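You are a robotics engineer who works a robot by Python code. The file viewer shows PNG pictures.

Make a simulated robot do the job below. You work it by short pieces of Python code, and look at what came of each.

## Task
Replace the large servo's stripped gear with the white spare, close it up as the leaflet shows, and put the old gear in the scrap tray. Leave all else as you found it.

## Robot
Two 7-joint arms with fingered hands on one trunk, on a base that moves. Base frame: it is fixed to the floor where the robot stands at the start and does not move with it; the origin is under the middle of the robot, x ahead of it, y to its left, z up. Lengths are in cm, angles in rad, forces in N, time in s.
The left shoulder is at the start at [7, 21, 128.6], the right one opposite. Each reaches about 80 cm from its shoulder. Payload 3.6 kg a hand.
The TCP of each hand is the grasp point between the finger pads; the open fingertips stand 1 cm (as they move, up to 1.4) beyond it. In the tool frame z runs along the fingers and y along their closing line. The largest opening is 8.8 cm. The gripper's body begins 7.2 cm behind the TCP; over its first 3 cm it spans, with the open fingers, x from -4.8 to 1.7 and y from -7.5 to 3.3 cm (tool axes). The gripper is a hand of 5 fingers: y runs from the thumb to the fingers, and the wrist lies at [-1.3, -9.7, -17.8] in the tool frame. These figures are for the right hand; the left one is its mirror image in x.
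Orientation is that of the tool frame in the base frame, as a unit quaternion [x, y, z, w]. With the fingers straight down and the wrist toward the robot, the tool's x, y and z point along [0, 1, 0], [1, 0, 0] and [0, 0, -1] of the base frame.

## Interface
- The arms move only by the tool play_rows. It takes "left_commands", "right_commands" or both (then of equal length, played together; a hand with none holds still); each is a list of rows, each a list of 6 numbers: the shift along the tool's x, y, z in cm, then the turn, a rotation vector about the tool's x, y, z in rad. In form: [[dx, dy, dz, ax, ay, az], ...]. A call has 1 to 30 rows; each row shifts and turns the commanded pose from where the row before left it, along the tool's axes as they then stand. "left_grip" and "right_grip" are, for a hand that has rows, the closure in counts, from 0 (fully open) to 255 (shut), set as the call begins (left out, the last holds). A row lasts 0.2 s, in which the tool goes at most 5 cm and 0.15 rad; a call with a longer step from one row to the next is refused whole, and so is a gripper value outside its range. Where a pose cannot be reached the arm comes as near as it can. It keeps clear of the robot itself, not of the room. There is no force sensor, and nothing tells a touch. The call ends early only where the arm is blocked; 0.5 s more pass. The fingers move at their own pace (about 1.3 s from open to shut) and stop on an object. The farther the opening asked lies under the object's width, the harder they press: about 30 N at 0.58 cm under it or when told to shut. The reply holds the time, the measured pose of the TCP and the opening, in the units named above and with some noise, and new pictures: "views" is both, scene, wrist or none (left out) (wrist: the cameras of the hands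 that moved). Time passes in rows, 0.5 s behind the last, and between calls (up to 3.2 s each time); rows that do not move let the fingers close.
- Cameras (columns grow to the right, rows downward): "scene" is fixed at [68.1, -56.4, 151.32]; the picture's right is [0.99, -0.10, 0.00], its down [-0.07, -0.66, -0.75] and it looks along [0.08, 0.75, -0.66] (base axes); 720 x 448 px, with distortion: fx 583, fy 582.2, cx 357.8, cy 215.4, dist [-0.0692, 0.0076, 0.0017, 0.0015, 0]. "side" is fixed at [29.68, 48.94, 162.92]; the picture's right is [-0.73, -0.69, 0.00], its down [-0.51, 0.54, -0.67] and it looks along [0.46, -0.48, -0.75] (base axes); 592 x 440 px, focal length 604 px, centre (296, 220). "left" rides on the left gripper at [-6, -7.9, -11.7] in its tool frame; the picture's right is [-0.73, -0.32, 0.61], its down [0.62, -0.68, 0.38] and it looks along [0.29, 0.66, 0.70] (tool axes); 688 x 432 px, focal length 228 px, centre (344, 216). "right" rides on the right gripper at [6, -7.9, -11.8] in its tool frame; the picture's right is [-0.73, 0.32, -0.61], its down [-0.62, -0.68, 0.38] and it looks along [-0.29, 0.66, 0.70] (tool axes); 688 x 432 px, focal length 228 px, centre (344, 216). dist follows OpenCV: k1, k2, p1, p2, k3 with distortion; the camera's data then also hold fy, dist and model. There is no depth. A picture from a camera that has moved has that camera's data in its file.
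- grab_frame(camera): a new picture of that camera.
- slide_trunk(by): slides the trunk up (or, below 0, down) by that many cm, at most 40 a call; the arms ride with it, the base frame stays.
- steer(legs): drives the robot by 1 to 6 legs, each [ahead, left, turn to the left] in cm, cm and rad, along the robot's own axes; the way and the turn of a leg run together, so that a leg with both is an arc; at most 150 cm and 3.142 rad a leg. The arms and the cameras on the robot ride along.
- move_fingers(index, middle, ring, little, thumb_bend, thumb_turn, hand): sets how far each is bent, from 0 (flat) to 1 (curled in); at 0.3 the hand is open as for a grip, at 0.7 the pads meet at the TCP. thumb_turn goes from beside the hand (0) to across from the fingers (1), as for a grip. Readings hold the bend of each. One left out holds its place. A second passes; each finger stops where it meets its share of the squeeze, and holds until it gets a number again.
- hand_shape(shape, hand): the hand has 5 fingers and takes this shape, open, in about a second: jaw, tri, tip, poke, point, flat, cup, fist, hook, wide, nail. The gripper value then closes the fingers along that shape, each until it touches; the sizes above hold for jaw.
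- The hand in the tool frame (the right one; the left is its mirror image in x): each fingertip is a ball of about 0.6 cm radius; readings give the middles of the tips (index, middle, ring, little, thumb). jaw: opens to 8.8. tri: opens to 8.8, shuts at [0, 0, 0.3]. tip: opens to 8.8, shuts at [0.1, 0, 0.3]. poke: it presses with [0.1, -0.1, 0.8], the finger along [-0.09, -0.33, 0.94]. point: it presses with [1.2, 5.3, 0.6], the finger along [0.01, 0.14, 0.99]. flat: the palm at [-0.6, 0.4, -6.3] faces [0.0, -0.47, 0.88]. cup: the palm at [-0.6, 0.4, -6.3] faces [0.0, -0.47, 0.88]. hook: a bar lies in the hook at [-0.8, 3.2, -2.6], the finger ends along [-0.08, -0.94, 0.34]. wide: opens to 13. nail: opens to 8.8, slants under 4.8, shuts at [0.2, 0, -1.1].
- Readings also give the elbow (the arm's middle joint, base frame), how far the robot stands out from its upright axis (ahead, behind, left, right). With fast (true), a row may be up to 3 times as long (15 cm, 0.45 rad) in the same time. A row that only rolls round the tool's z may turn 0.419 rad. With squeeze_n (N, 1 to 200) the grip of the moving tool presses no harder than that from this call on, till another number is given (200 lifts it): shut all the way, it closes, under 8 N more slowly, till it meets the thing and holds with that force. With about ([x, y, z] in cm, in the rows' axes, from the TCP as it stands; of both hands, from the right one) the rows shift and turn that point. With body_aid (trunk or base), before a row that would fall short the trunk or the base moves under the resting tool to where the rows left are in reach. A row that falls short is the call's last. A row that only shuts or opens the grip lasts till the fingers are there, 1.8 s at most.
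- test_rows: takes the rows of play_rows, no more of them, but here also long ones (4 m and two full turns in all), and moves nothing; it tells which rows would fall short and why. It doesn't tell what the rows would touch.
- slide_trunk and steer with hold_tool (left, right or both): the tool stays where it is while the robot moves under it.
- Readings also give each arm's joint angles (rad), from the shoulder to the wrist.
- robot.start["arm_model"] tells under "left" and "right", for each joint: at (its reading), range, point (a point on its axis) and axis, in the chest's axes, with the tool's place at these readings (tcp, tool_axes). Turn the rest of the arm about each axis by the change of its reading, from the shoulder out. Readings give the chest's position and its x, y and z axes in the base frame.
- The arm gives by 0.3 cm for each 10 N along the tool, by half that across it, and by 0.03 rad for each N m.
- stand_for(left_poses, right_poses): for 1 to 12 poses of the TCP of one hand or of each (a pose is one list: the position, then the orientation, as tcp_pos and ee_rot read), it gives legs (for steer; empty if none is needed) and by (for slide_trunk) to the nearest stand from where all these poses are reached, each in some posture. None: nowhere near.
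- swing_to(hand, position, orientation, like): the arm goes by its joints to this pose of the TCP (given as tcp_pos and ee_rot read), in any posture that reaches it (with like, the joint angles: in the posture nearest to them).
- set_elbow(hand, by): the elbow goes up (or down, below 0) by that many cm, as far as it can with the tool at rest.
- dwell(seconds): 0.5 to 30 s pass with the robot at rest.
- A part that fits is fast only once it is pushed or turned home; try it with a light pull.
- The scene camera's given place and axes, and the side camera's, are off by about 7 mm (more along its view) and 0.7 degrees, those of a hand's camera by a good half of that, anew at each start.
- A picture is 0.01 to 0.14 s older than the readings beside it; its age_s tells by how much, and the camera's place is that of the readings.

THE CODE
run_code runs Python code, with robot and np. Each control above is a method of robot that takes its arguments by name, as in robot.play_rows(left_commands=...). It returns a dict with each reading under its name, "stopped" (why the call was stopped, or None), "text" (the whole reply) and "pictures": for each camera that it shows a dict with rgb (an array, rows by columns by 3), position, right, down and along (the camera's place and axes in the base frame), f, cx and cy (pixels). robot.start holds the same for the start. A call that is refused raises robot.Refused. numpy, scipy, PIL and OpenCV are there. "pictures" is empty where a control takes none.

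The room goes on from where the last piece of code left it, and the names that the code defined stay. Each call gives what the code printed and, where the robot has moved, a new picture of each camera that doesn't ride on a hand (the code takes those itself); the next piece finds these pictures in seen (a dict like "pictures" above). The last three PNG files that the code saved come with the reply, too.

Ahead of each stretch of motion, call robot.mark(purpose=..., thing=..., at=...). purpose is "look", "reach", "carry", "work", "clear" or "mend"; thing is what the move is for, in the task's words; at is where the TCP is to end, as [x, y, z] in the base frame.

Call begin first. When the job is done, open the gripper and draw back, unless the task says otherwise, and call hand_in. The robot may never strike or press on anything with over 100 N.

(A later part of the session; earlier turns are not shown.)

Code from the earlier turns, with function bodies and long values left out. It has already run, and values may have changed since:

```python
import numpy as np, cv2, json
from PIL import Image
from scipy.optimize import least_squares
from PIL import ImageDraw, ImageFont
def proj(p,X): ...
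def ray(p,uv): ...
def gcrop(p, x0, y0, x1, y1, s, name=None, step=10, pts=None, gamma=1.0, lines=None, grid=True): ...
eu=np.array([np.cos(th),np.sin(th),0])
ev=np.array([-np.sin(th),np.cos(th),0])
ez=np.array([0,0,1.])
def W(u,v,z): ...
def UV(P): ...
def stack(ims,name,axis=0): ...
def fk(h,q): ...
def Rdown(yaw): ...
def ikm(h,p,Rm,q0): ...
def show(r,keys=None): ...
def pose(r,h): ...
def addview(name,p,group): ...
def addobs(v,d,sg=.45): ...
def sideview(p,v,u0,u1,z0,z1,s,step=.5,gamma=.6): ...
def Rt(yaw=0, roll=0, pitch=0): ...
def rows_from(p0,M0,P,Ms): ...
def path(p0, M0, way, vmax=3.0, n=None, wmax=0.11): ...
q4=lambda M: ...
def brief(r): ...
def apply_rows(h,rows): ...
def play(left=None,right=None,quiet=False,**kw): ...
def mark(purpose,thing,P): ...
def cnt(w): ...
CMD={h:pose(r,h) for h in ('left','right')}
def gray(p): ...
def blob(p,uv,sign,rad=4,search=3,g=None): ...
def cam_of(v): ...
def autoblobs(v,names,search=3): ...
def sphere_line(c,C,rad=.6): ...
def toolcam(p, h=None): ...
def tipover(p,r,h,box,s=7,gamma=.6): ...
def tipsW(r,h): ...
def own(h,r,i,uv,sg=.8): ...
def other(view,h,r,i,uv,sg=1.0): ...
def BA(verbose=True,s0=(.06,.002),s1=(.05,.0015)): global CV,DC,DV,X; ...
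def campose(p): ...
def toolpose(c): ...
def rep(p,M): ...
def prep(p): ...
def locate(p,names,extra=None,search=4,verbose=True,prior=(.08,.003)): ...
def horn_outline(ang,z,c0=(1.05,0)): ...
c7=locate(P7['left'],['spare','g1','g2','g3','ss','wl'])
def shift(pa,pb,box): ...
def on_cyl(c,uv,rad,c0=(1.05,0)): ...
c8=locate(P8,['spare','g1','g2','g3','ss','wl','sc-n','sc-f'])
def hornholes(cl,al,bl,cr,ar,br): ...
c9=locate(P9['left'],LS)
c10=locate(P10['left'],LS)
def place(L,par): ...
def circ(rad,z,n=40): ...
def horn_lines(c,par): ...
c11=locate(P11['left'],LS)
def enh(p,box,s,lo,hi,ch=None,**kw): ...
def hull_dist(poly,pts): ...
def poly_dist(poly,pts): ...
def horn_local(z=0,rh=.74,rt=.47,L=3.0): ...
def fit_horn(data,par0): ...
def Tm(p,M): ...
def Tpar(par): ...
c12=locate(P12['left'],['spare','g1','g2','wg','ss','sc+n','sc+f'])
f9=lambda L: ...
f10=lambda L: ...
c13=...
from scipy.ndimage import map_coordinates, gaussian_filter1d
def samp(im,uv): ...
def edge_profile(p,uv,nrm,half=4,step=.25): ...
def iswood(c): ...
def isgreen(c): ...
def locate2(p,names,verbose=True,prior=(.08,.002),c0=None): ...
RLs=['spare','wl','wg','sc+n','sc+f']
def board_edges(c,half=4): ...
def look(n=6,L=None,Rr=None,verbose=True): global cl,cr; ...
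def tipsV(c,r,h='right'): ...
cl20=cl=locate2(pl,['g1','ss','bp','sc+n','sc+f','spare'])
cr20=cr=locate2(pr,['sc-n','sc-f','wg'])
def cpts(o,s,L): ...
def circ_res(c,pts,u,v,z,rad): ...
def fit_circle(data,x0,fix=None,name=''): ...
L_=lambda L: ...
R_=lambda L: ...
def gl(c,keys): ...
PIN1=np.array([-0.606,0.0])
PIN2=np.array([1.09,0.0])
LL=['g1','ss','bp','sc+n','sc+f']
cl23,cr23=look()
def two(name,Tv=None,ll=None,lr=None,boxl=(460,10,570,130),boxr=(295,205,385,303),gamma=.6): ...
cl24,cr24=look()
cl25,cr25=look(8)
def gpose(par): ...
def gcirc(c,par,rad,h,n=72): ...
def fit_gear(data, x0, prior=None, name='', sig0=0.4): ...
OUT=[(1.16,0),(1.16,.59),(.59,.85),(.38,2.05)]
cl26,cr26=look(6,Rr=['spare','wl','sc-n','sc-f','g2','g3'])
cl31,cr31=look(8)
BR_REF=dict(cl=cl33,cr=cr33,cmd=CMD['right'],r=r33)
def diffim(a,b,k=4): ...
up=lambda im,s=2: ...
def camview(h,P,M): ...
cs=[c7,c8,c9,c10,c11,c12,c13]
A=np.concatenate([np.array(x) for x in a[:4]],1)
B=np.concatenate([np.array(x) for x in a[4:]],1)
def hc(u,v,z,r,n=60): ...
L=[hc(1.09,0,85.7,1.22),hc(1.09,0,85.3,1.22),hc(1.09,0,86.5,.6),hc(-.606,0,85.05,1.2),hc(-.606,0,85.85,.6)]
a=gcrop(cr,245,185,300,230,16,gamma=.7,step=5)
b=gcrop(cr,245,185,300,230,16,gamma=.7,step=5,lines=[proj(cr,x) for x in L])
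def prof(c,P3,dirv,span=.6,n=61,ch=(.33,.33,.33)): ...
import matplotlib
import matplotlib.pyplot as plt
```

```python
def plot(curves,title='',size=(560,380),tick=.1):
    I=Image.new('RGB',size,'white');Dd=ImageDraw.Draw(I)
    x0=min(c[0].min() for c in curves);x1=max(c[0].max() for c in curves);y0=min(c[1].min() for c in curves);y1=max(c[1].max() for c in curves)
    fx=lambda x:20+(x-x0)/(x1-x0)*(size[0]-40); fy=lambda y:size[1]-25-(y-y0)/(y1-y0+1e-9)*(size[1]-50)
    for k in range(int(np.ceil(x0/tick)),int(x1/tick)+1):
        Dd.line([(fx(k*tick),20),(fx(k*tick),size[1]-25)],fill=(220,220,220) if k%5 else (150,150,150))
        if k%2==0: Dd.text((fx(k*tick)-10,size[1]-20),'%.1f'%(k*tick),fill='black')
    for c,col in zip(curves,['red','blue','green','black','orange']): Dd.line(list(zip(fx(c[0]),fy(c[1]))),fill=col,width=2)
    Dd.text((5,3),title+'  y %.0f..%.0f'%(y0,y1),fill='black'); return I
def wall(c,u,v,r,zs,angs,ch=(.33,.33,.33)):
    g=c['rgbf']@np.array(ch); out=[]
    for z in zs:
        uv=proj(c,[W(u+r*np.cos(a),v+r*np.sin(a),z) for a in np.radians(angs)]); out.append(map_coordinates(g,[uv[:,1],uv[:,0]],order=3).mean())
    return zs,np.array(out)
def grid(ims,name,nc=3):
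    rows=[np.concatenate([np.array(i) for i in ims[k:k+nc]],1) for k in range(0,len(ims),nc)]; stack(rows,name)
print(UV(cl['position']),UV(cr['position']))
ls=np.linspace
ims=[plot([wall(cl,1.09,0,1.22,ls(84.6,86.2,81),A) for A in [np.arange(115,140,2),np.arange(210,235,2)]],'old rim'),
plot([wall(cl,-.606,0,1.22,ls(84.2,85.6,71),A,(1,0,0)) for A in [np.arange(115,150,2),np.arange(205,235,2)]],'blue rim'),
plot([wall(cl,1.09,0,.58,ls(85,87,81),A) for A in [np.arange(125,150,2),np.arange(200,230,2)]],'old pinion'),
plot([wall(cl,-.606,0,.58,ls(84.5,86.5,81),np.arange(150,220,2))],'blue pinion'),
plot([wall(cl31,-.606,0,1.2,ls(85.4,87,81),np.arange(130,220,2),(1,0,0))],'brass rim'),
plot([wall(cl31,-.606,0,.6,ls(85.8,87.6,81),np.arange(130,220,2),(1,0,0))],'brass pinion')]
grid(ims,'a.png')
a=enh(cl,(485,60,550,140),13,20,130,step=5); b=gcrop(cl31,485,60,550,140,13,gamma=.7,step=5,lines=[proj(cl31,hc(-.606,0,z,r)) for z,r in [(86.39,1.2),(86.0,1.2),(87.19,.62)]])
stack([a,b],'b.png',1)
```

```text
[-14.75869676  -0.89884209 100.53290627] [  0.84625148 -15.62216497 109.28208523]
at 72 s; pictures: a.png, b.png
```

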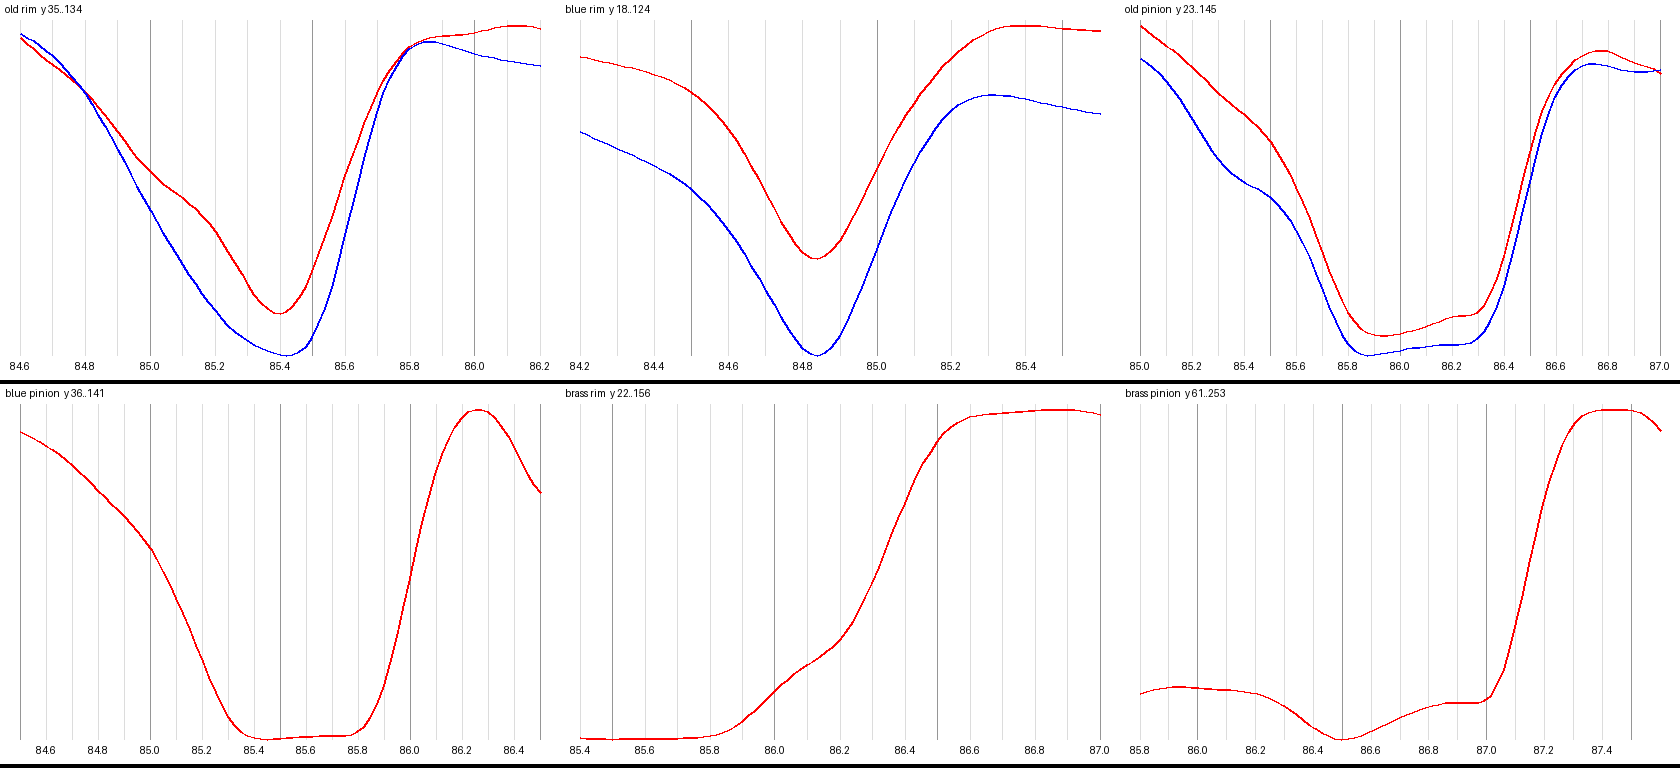

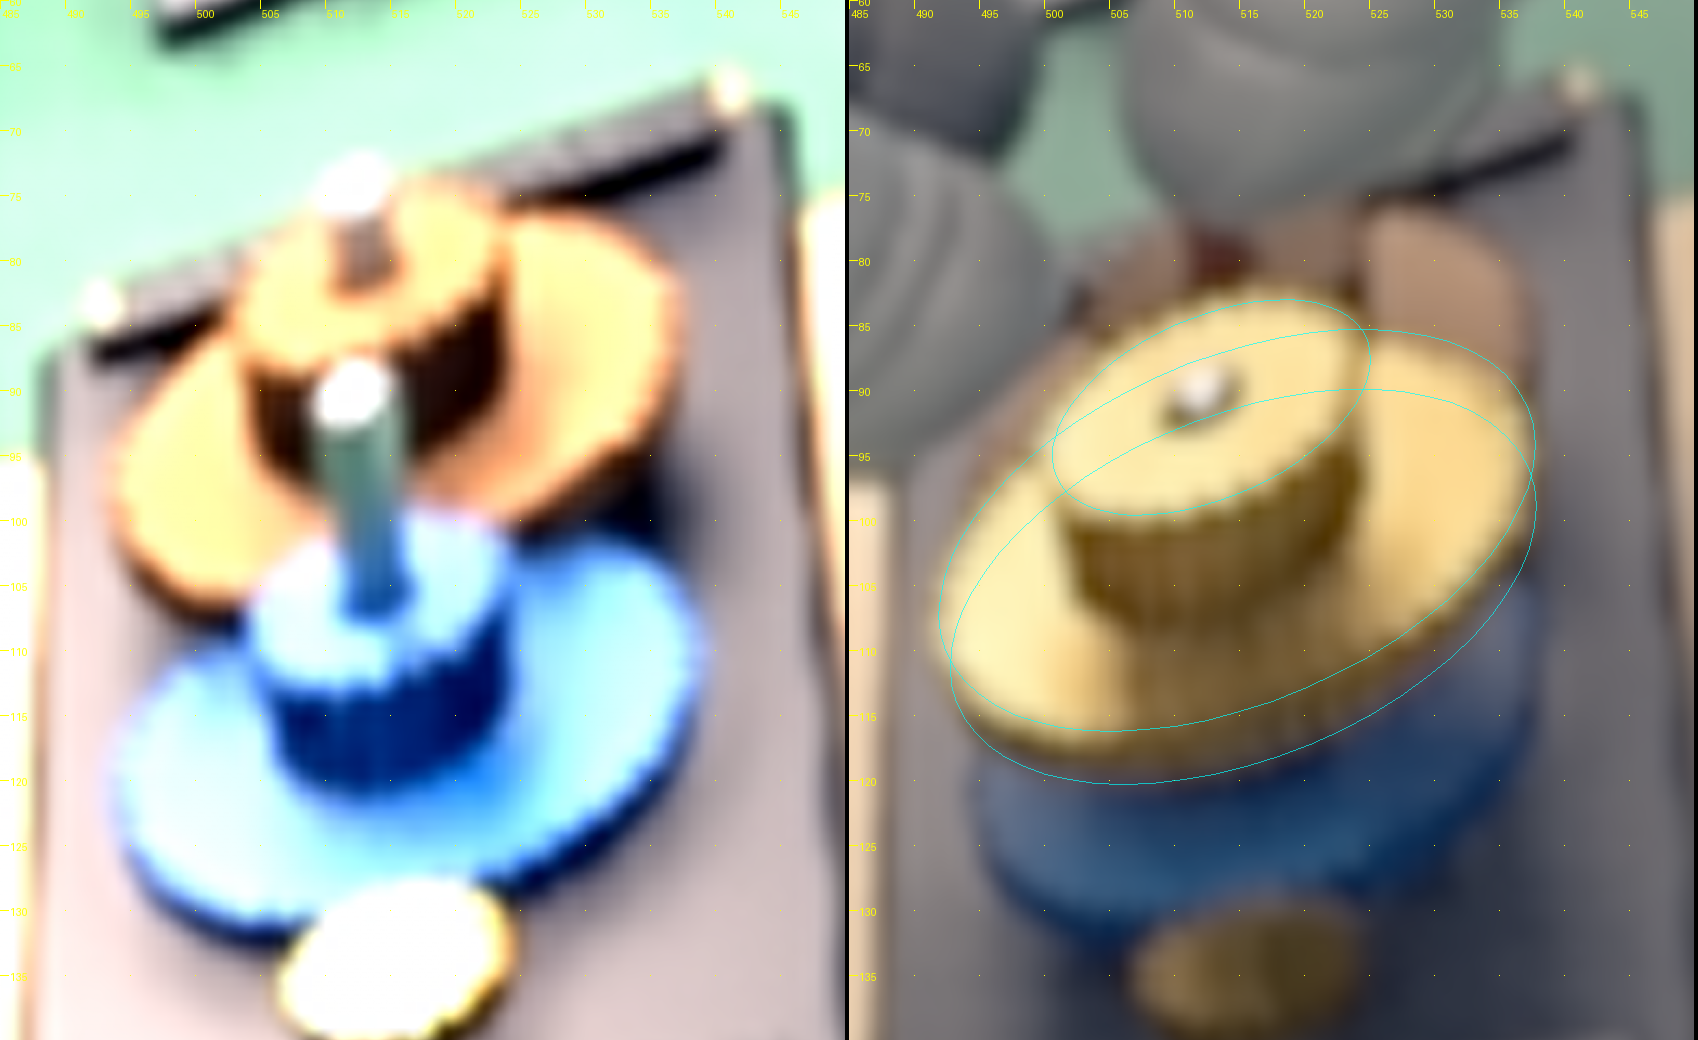

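```python
Mg=Rt(0,0,-.03)
tgt=W(1.09,-.15,87.9)
mark('reach','stripped gear',W(1.09,-.15,86.7))
CMD['right']=toolpose(cr)
rows=path(*CMD['right'],[(W(1.5,-.7,91.0),Mg),(tgt,Mg)],vmax=2.6)
r36=play(right=rows,right_grip=cnt(1.95),squeeze_n=1.5)
cl36,cr36=look(10)
Tv=tipsV(cr,r36); print([UV(t).round(2) for t in Tv[[0,1,4]]])
two('a.png',Tv)
```

```text
t 74.2 trunk [20.06, -3.99, 121.56]
left uvz [-12.44   9.46  88.41] err [ 0.08 -0.03 -0.09] rot err [-0.001 -0.003  0.002] w 2.99 tips [[-0.73, 2.03, 0.4], [0.73, 2.01, 0.3], [-0.01, -2.23, 0.18]] q [ 1.47  0.78 -1.91  1.35  1.92 -0.55 -0.52]
right uvz [ 1.19 -0.37 88.02] err [ 0.1  -0.22  0.12] rot err [ 0.    -0.001  0.   ] w 1.88 tips [[0.73, 1.53, 0.3], [-0.68, 1.58, 0.29], [0.05, -1.73, 0.28]] q [ 1.61  0.03 -2.13  1.66 -2.33  1.17 -1.16]
loc left d [ 0.063  0.008  0.027  0.001 -0.002 -0.001] edges 78 rms 0.15 {'g1': [-0.0, -0.0], 'ss': [0.0, 0.1], 'bp': [0.0, 0.3], 'sc+n': [1.1, -0.1], 'sc+f': [0.0, -0.1]}
   tool uvz [-12.385   9.603  88.434] rot [ 0.0009 -0.0033  0.8709]
loc right d [ 0.102 -0.081 -0.08   0.    -0.001  0.   ] edges 63 rms 0.23 {'spare': [0.1, -0.0], 'wl': [-0.1, 0.0], 'sc+n': [-0.8, -0.5], 'sc+f': [-0.3, -0.1]}
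   tool uvz [ 1.139 -0.352 88.048] rot [-0.0296 -0.0033 -0.003 ]
[array([ 0.41,  1.18, 87.79]), array([ 1.82,  1.24, 87.81]), array([ 1.1 , -2.07, 87.72])]
at 74 s; pictures: scene, side, a.png
```

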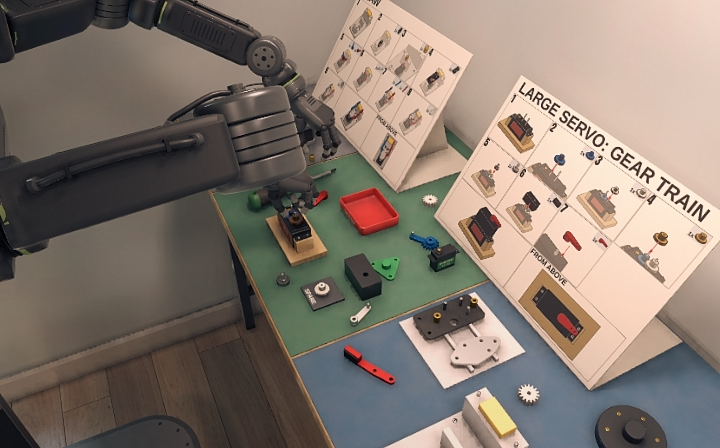

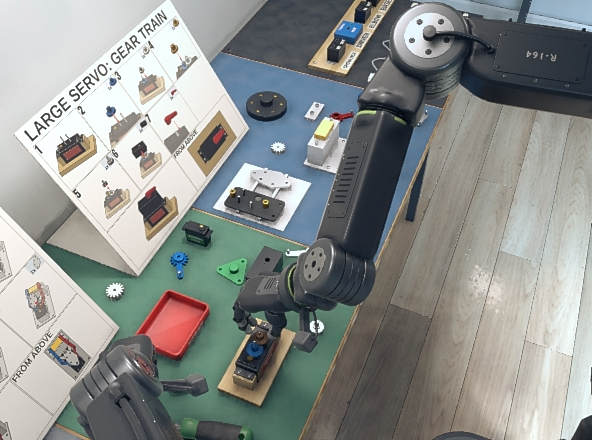

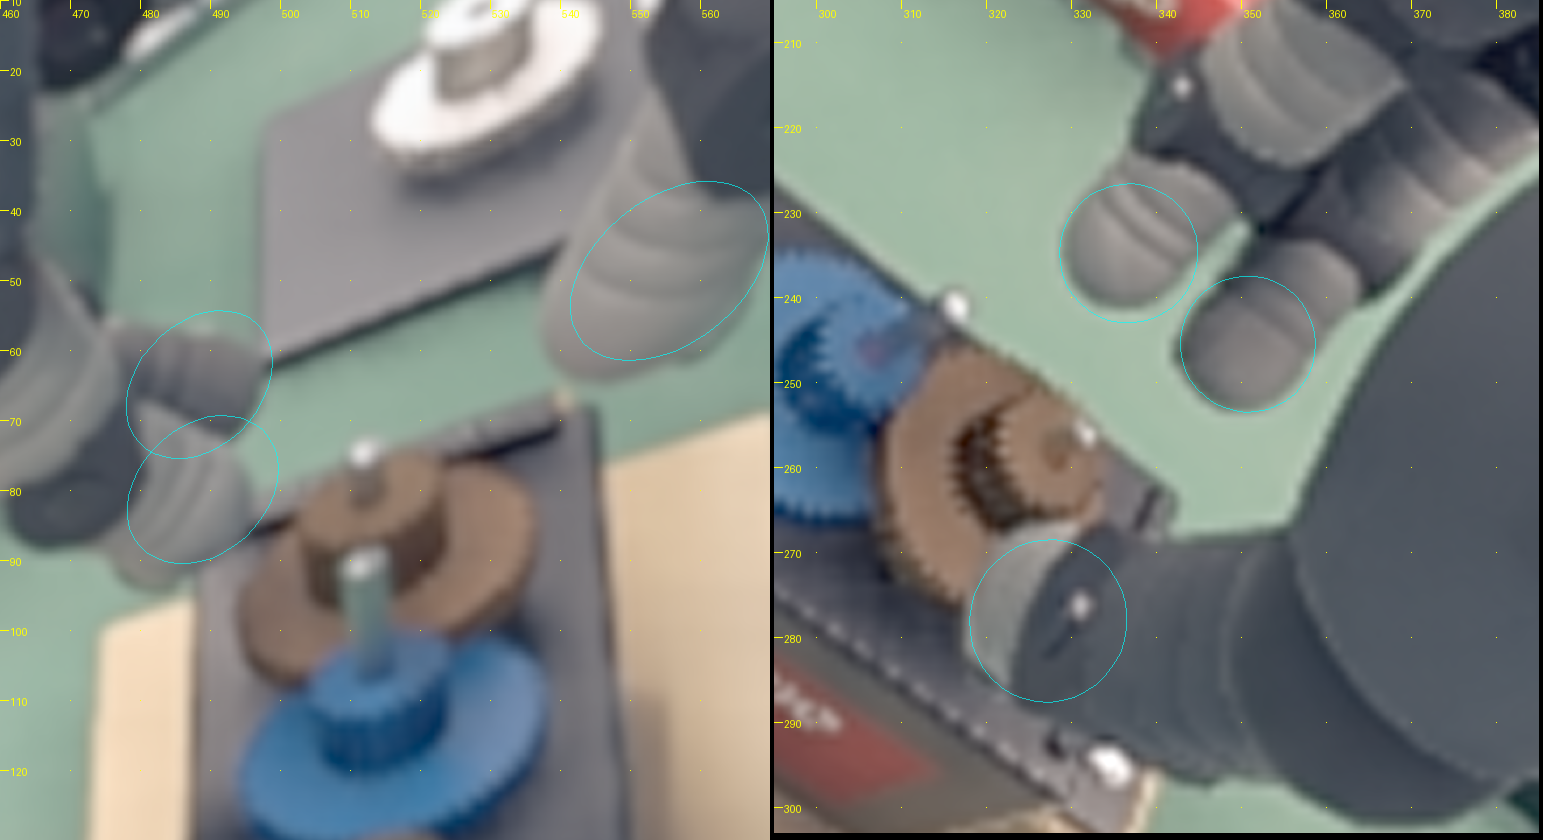

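```python
a=enh(cl,(460,45,510,100),16,30,170,step=5); b=enh(cl,(525,20,580,75),16,30,170,step=5)
stack([a,b],'a.png',1)
a=enh(cr,(322,215,367,260),18,30,200,step=5); b=enh(cr,(308,255,353,300),18,20,170,step=5)
stack([a,b],'b.png',1)
```

```text
at 74 s; pictures: a.png, b.png
```

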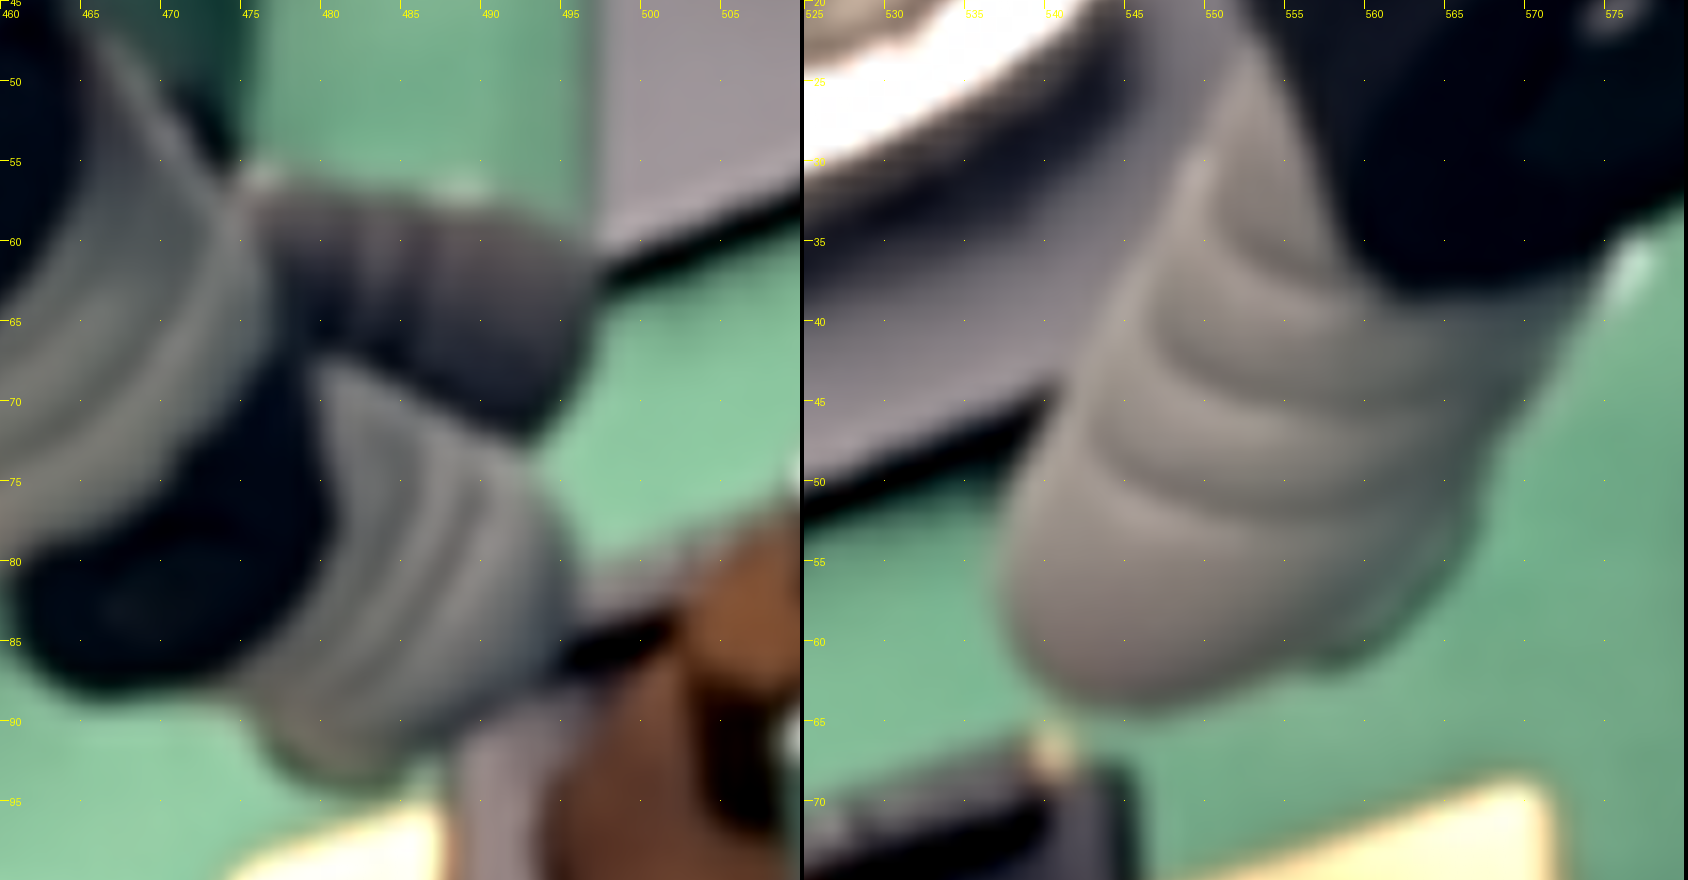

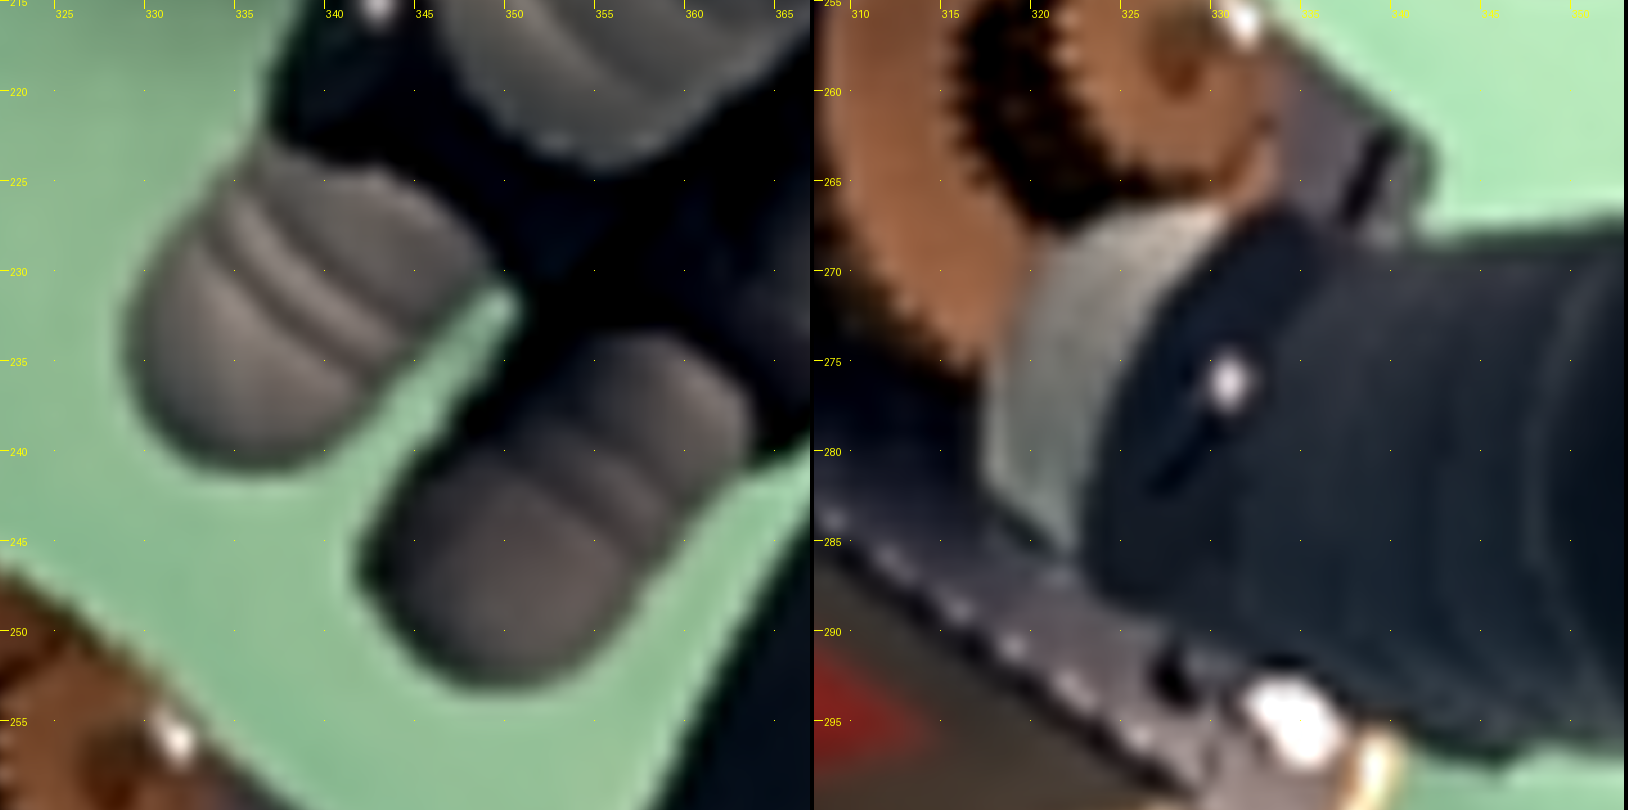

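```python
def fit_sphere(data,C0,r0,fixr=False):
    def f(x):
        out=[]
        for c,pts in data:
            for q in pts:
                d=ray(c,q); w=x[:3]-c['position']; out.append(np.linalg.norm(w-d*(w@d))-x[3])
        out.append((x[3]-r0)*(10 if fixr else .05)); return np.array(out)
    s=least_squares(f,np.r_[C0,r0]); return s.x,s.fun.std()
SIL={0:([(494.5,76),(496,80),(496.2,83),(495,86.5),(492,88.5),(489,90.5)],[(329.5,230),(328.7,234),(329.3,237.5),(331.5,240),(335,241.2),(339,240.5),(342,238)]),
1:([(490,58.3),(494,59.7),(497.2,63),(497,67),(494,71.5)],[(342.2,244.5),(341.9,247),(343.5,250),(346.5,252.5),(350,253.3),(354,252),(357,249)]),
4:([(538,50),(537.2,56),(538,61),(541,64),(546,64.6),(552,63),(555,61.8)],[(320.5,268.8),(318,274),(317.3,279),(322,267.3),(327,266.3)])}
p,M=toolpose(cr); L1=[];L2=[]
for i,(a,b) in SIL.items():
    x,e=fit_sphere([(cl,a),(cr,b)],Tv[i],.6); print(i,UV(x[:3]).round(3),'r',x[3].round(3),'tool',(M.T@(x[:3]-p)).round(3),'read',r36['right_fingertips'][i],e.round(3))
    L1.append(sphere_line(cl,x[:3],x[3]));L2.append(sphere_line(cr,x[:3],x[3]))
two('a.png',None,L1,L2,boxl=(460,10,580,110))
```

```text
0 [ 0.382  1.318 87.641] r 0.536 tool [0.754 1.66  0.454] read [0.73, 1.53, 0.3] 0.019
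1 [ 1.872  1.375 87.571] r 0.591 tool [-0.736  1.71   0.531] read [-0.68, 1.58, 0.29] 0.021
4 [ 1.102 -1.932 87.685] r 0.674 tool [ 0.043 -1.591  0.317] read [0.05, -1.73, 0.28] 0.02
at 74 s; pictures: a.png
```

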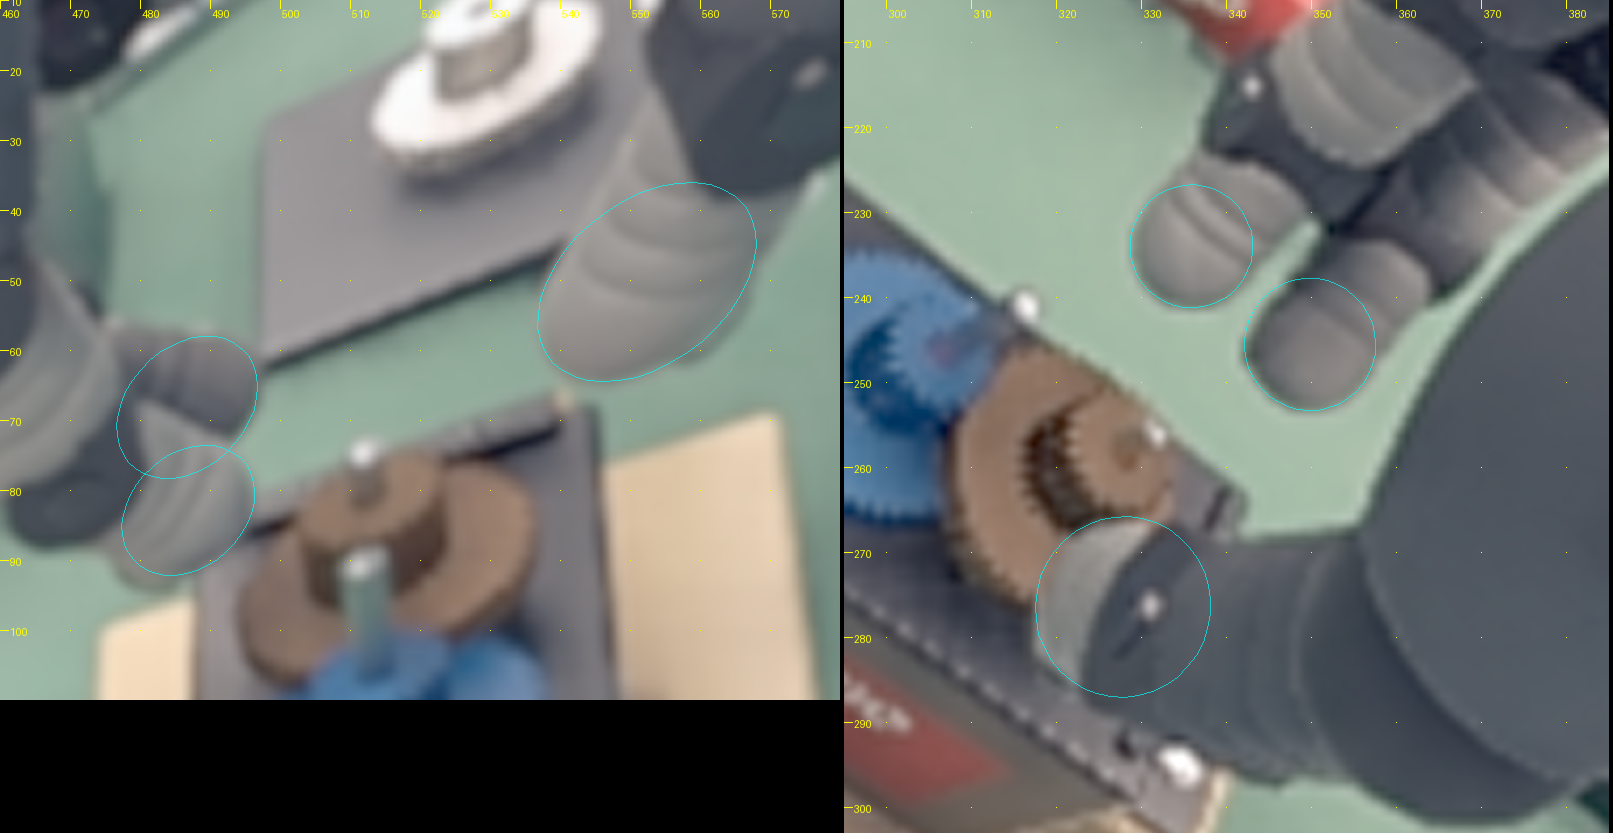

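```python
TOFF=np.array([0.,.13,.15])
def tipsV2(c,r,h='right'):
    p,M=toolpose(c); return p+(np.array(r[h+'_fingertips'])+TOFF)@M.T
def sync(h,c,M=None):
    p,Mv=toolpose(c); CMD[h]=(p,CMD[h][1] if M is None else M)
sync('right',cr)
rows=path(*CMD['right'],[(W(1.09,-.25,86.75),Mg)],n=3)
r37=play(right=rows)
cl37,cr37=look(10)
Tv=tipsV2(cr,r37); print([UV(t).round(2) for t in Tv[[0,1,4]]])
two('a.png',Tv,boxl=(460,30,570,140))
```

```text
t 75.2 trunk [20.05, -3.99, 121.56]
left uvz [-12.44   9.46  88.4 ] err [ 0.08 -0.03 -0.1 ] rot err [-0.001 -0.003  0.002] w 2.99 tips [[-0.73, 2.03, 0.4], [0.73, 2.01, 0.3], [-0.01, -2.23, 0.18]] q [ 1.47  0.78 -1.91  1.35  1.92 -0.55 -0.52]
right uvz [ 0.94 -0.39 86.7 ] err [-0.15 -0.14 -0.05] rot err [ 0.002 -0.002 -0.003] w 1.88 tips [[0.73, 1.53, 0.3], [-0.68, 1.58, 0.29], [0.05, -1.73, 0.28]] q [ 1.58  0.02 -2.14  1.63 -2.35  1.16 -1.16]
loc left d [ 0.068  0.012  0.024  0.001 -0.002 -0.001] edges 72 rms 0.17 {'g1': [-0.0, -0.0], 'ss': [0.1, 0.2], 'bp': [-0.0, 0.1], 'sc+n': [0.9, -0.2], 'sc+f': [0.2, 0.0]}
   tool uvz [-12.39    9.595  88.43 ] rot [ 0.001  -0.0032  0.8708]
loc right d [ 0.067 -0.084 -0.056 -0.001 -0.001  0.002] edges 64 rms 0.49 {'spare': [0.1, 0.0], 'wl': [-0.1, -0.1], 'sc+n': [-1.1, -0.5], 'sc+f': [-0.4, -0.2]}
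   tool uvz [ 1.058 -0.26  86.836] rot [-0.0308 -0.0023 -0.003 ]
[array([ 0.32,  1.41, 86.44]), array([ 1.73,  1.47, 86.45]), array([ 1.01, -1.85, 86.36])]
at 75 s; pictures: scene, side, a.png
```

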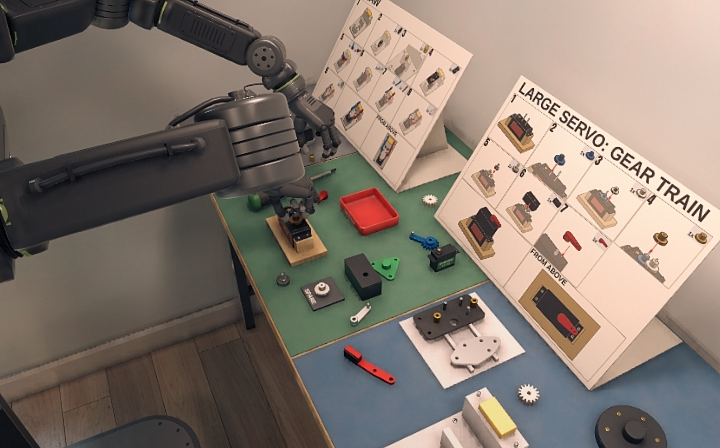

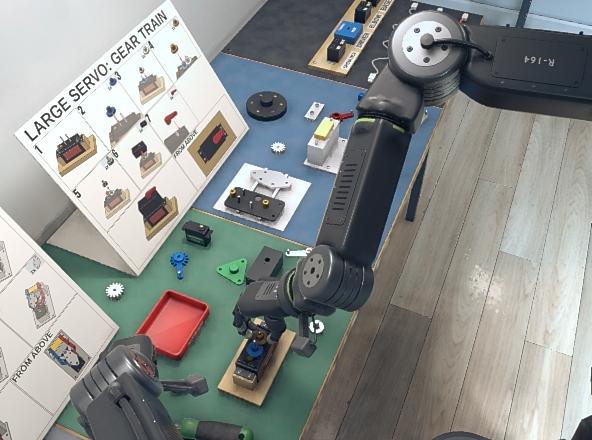

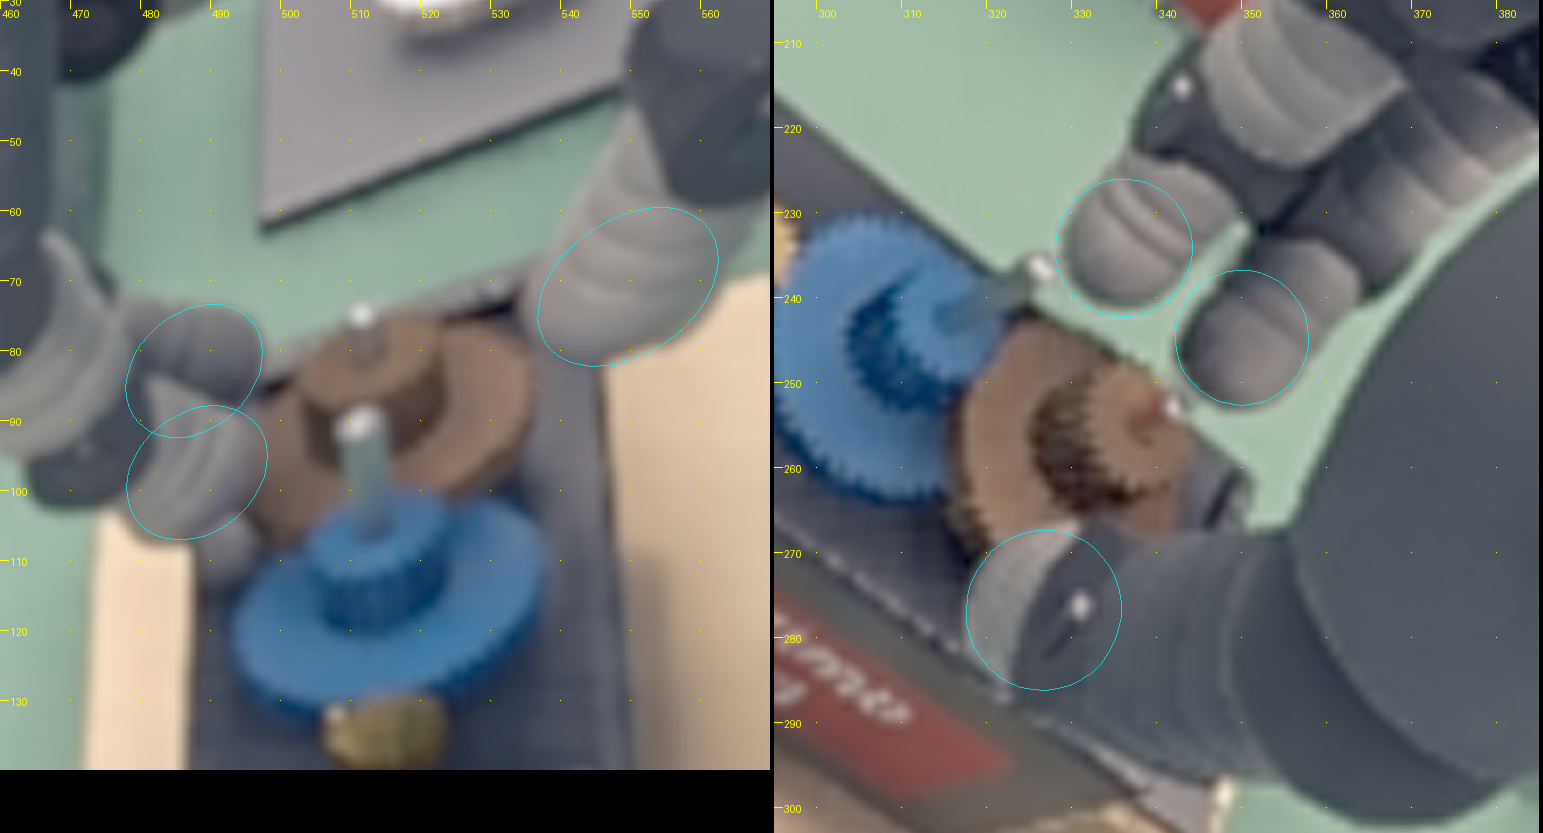

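```python
def rel(h,du=0,dv=0,dz=0,n=1):
    p,M=CMD[h]; d=M.T@(du*eu+dv*ev+dz*ez)/n; return [[float(d[0]),float(d[1]),float(d[2]),0,0,0]]*n
Z6=[[0,0,0,0,0,0]]
r38=play(right=rel('right',.02,0,-.13)+Z6*6,right_grip=250,squeeze_n=1.5)
cl38,cr38=look(10)
Tv=tipsV2(cr,r38); print([UV(t).round(2) for t in Tv[[0,1,4]]])
two('a.png',Tv,boxl=(460,30,570,140))
```

```text
t 76.7 trunk [20.04, -4.0, 121.56]
left uvz [-12.44   9.45  88.41] err [ 0.08 -0.04 -0.09] rot err [-0.001 -0.003  0.002] w 2.99 tips [[-0.73, 2.03, 0.4], [0.73, 2.01, 0.3], [-0.01, -2.23, 0.18]] q [ 1.47  0.78 -1.91  1.35  1.92 -0.55 -0.52]
right uvz [ 1.23 -0.2  86.62] err [0.12 0.05 0.  ] rot err [ 0.002 -0.002 -0.003] w 0.92 tips [[0.72, 0.95, 0.33], [-0.7, 1.01, 0.32], [0.01, -0.95, 0.23]] q [ 1.58  0.02 -2.15  1.63 -2.35  1.16 -1.16]
loc left d [ 0.061  0.005  0.028  0.001 -0.002 -0.001] edges 76 rms 0.18 {'g1': [-0.0, -0.1], 'ss': [-0.0, 0.3], 'bp': [0.1, 0.2], 'sc+n': [1.0, -0.2], 'sc+f': [0.0, -0.1]}
   tool uvz [-12.389   9.593  88.433] rot [ 0.0011 -0.0033  0.8707]
loc right d [-0.006 -0.042  0.019  0.001 -0.001 -0.001] edges 64 rms 0.46 {'spare': [-0.1, -0.1], 'wl': [-0.0, 0.3], 'sc+n': [-0.9, -0.5], 'sc+f': [-0.7, -0.3]}
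   tool uvz [ 1.112 -0.291 86.65 ] rot [-0.0308 -0.0019 -0.004 ]
[array([ 0.39,  0.8 , 86.2 ]), array([ 1.81,  0.87, 86.22]), array([ 1.11, -1.1 , 86.24])]
at 77 s; pictures: scene, side, a.png
```

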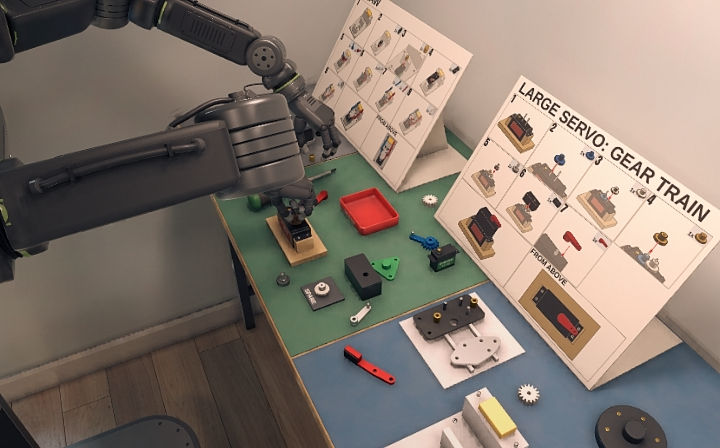

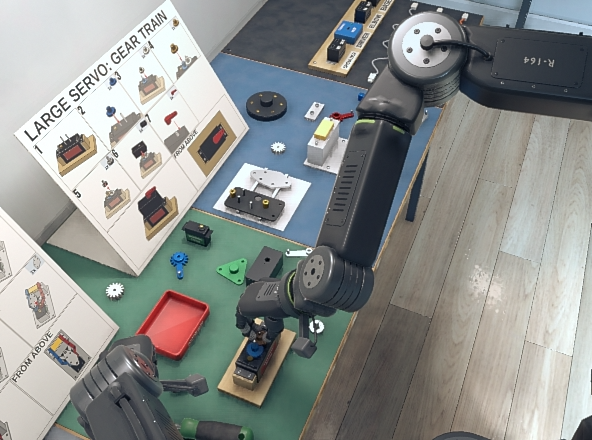

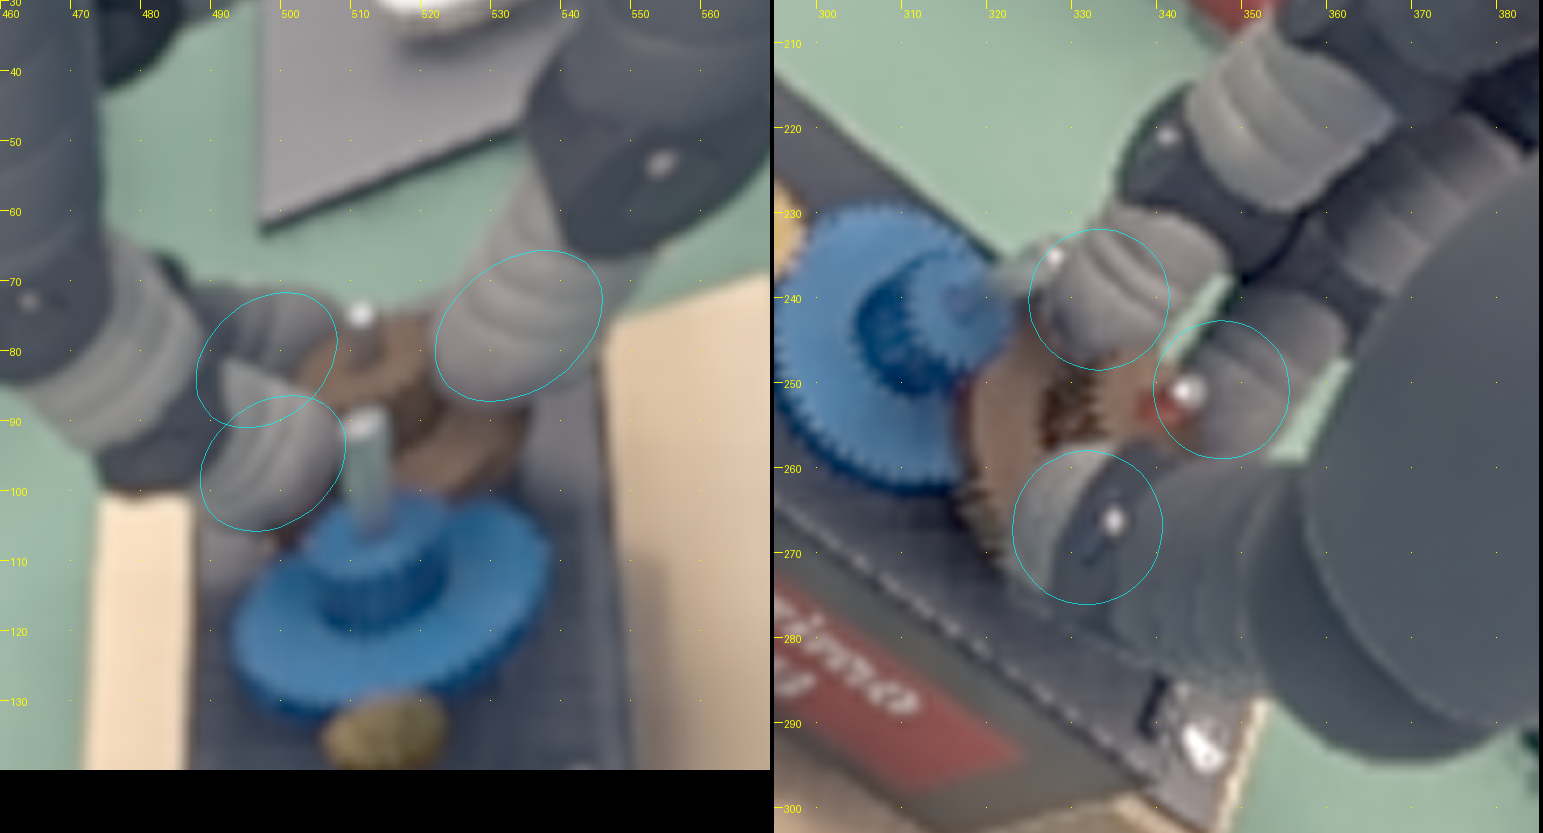

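```python
def trunk(by,**kw):
    r=robot.slide_trunk(by=by,**kw)
    for h in ('left','right'):
        if kw.get('hold_tool') not in (h,'both'): CMD[h]=(CMD[h][0]+np.array([0,0,by]),CMD[h][1])
    brief(r); return r
mark('carry','stripped gear',W(.5,14.5,82.6))
r39=trunk(.9)
cl39,cr39=look(10)
Tv=tipsV2(cr,r39); print([UV(t).round(2) for t in Tv[[0,1,4]]])
two('a.png',None,boxl=(460,30,570,140))
```

```text
t 77.6 trunk [20.24, -3.93, 121.91]
left uvz [-12.51   9.58  89.31] err [ 0.01  0.09 -0.09] rot err [-0.001 -0.003  0.002] w 2.99 tips [[-0.73, 2.03, 0.4], [0.73, 2.01, 0.3], [-0.01, -2.23, 0.18]] q [ 1.47  0.78 -1.91  1.35  1.92 -0.56 -0.52]
right uvz [ 1.17 -0.34 87.45] err [ 0.06 -0.09 -0.07] rot err [-0.001 -0.003  0.   ] w 0.91 tips [[0.72, 0.95, 0.33], [-0.7, 1.01, 0.32], [0.01, -0.95, 0.23]] q [ 1.59  0.02 -2.15  1.63 -2.34  1.15 -1.15]
loc left d [-0.026  0.029  0.01   0.    -0.    -0.001] edges 76 rms 0.18 {'g1': [-0.2, 0.1], 'ss': [0.0, 0.1], 'bp': [0.1, -0.0], 'sc+n': [0.9, -0.0], 'sc+f': [0.4, -0.2]}
   tool uvz [-12.354   9.622  89.314] rot [ 0.0011 -0.0016  0.8712]
loc right d [ 0.034 -0.132 -0.108  0.001 -0.001 -0.   ] edges 63 rms 0.28 {'spare': [-0.0, -0.1], 'wl': [-0.0, 0.2], 'sc+n': [-1.5, -0.9], 'sc+f': [-1.1, -0.6]}
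   tool uvz [ 1.126 -0.252 87.466] rot [-0.0298 -0.0013 -0.0033]
[array([ 0.4 ,  0.84, 87.02]), array([ 1.82,  0.9 , 87.03]), array([ 1.12, -1.06, 87.06])]
at 78 s; pictures: scene, side, a.png
```

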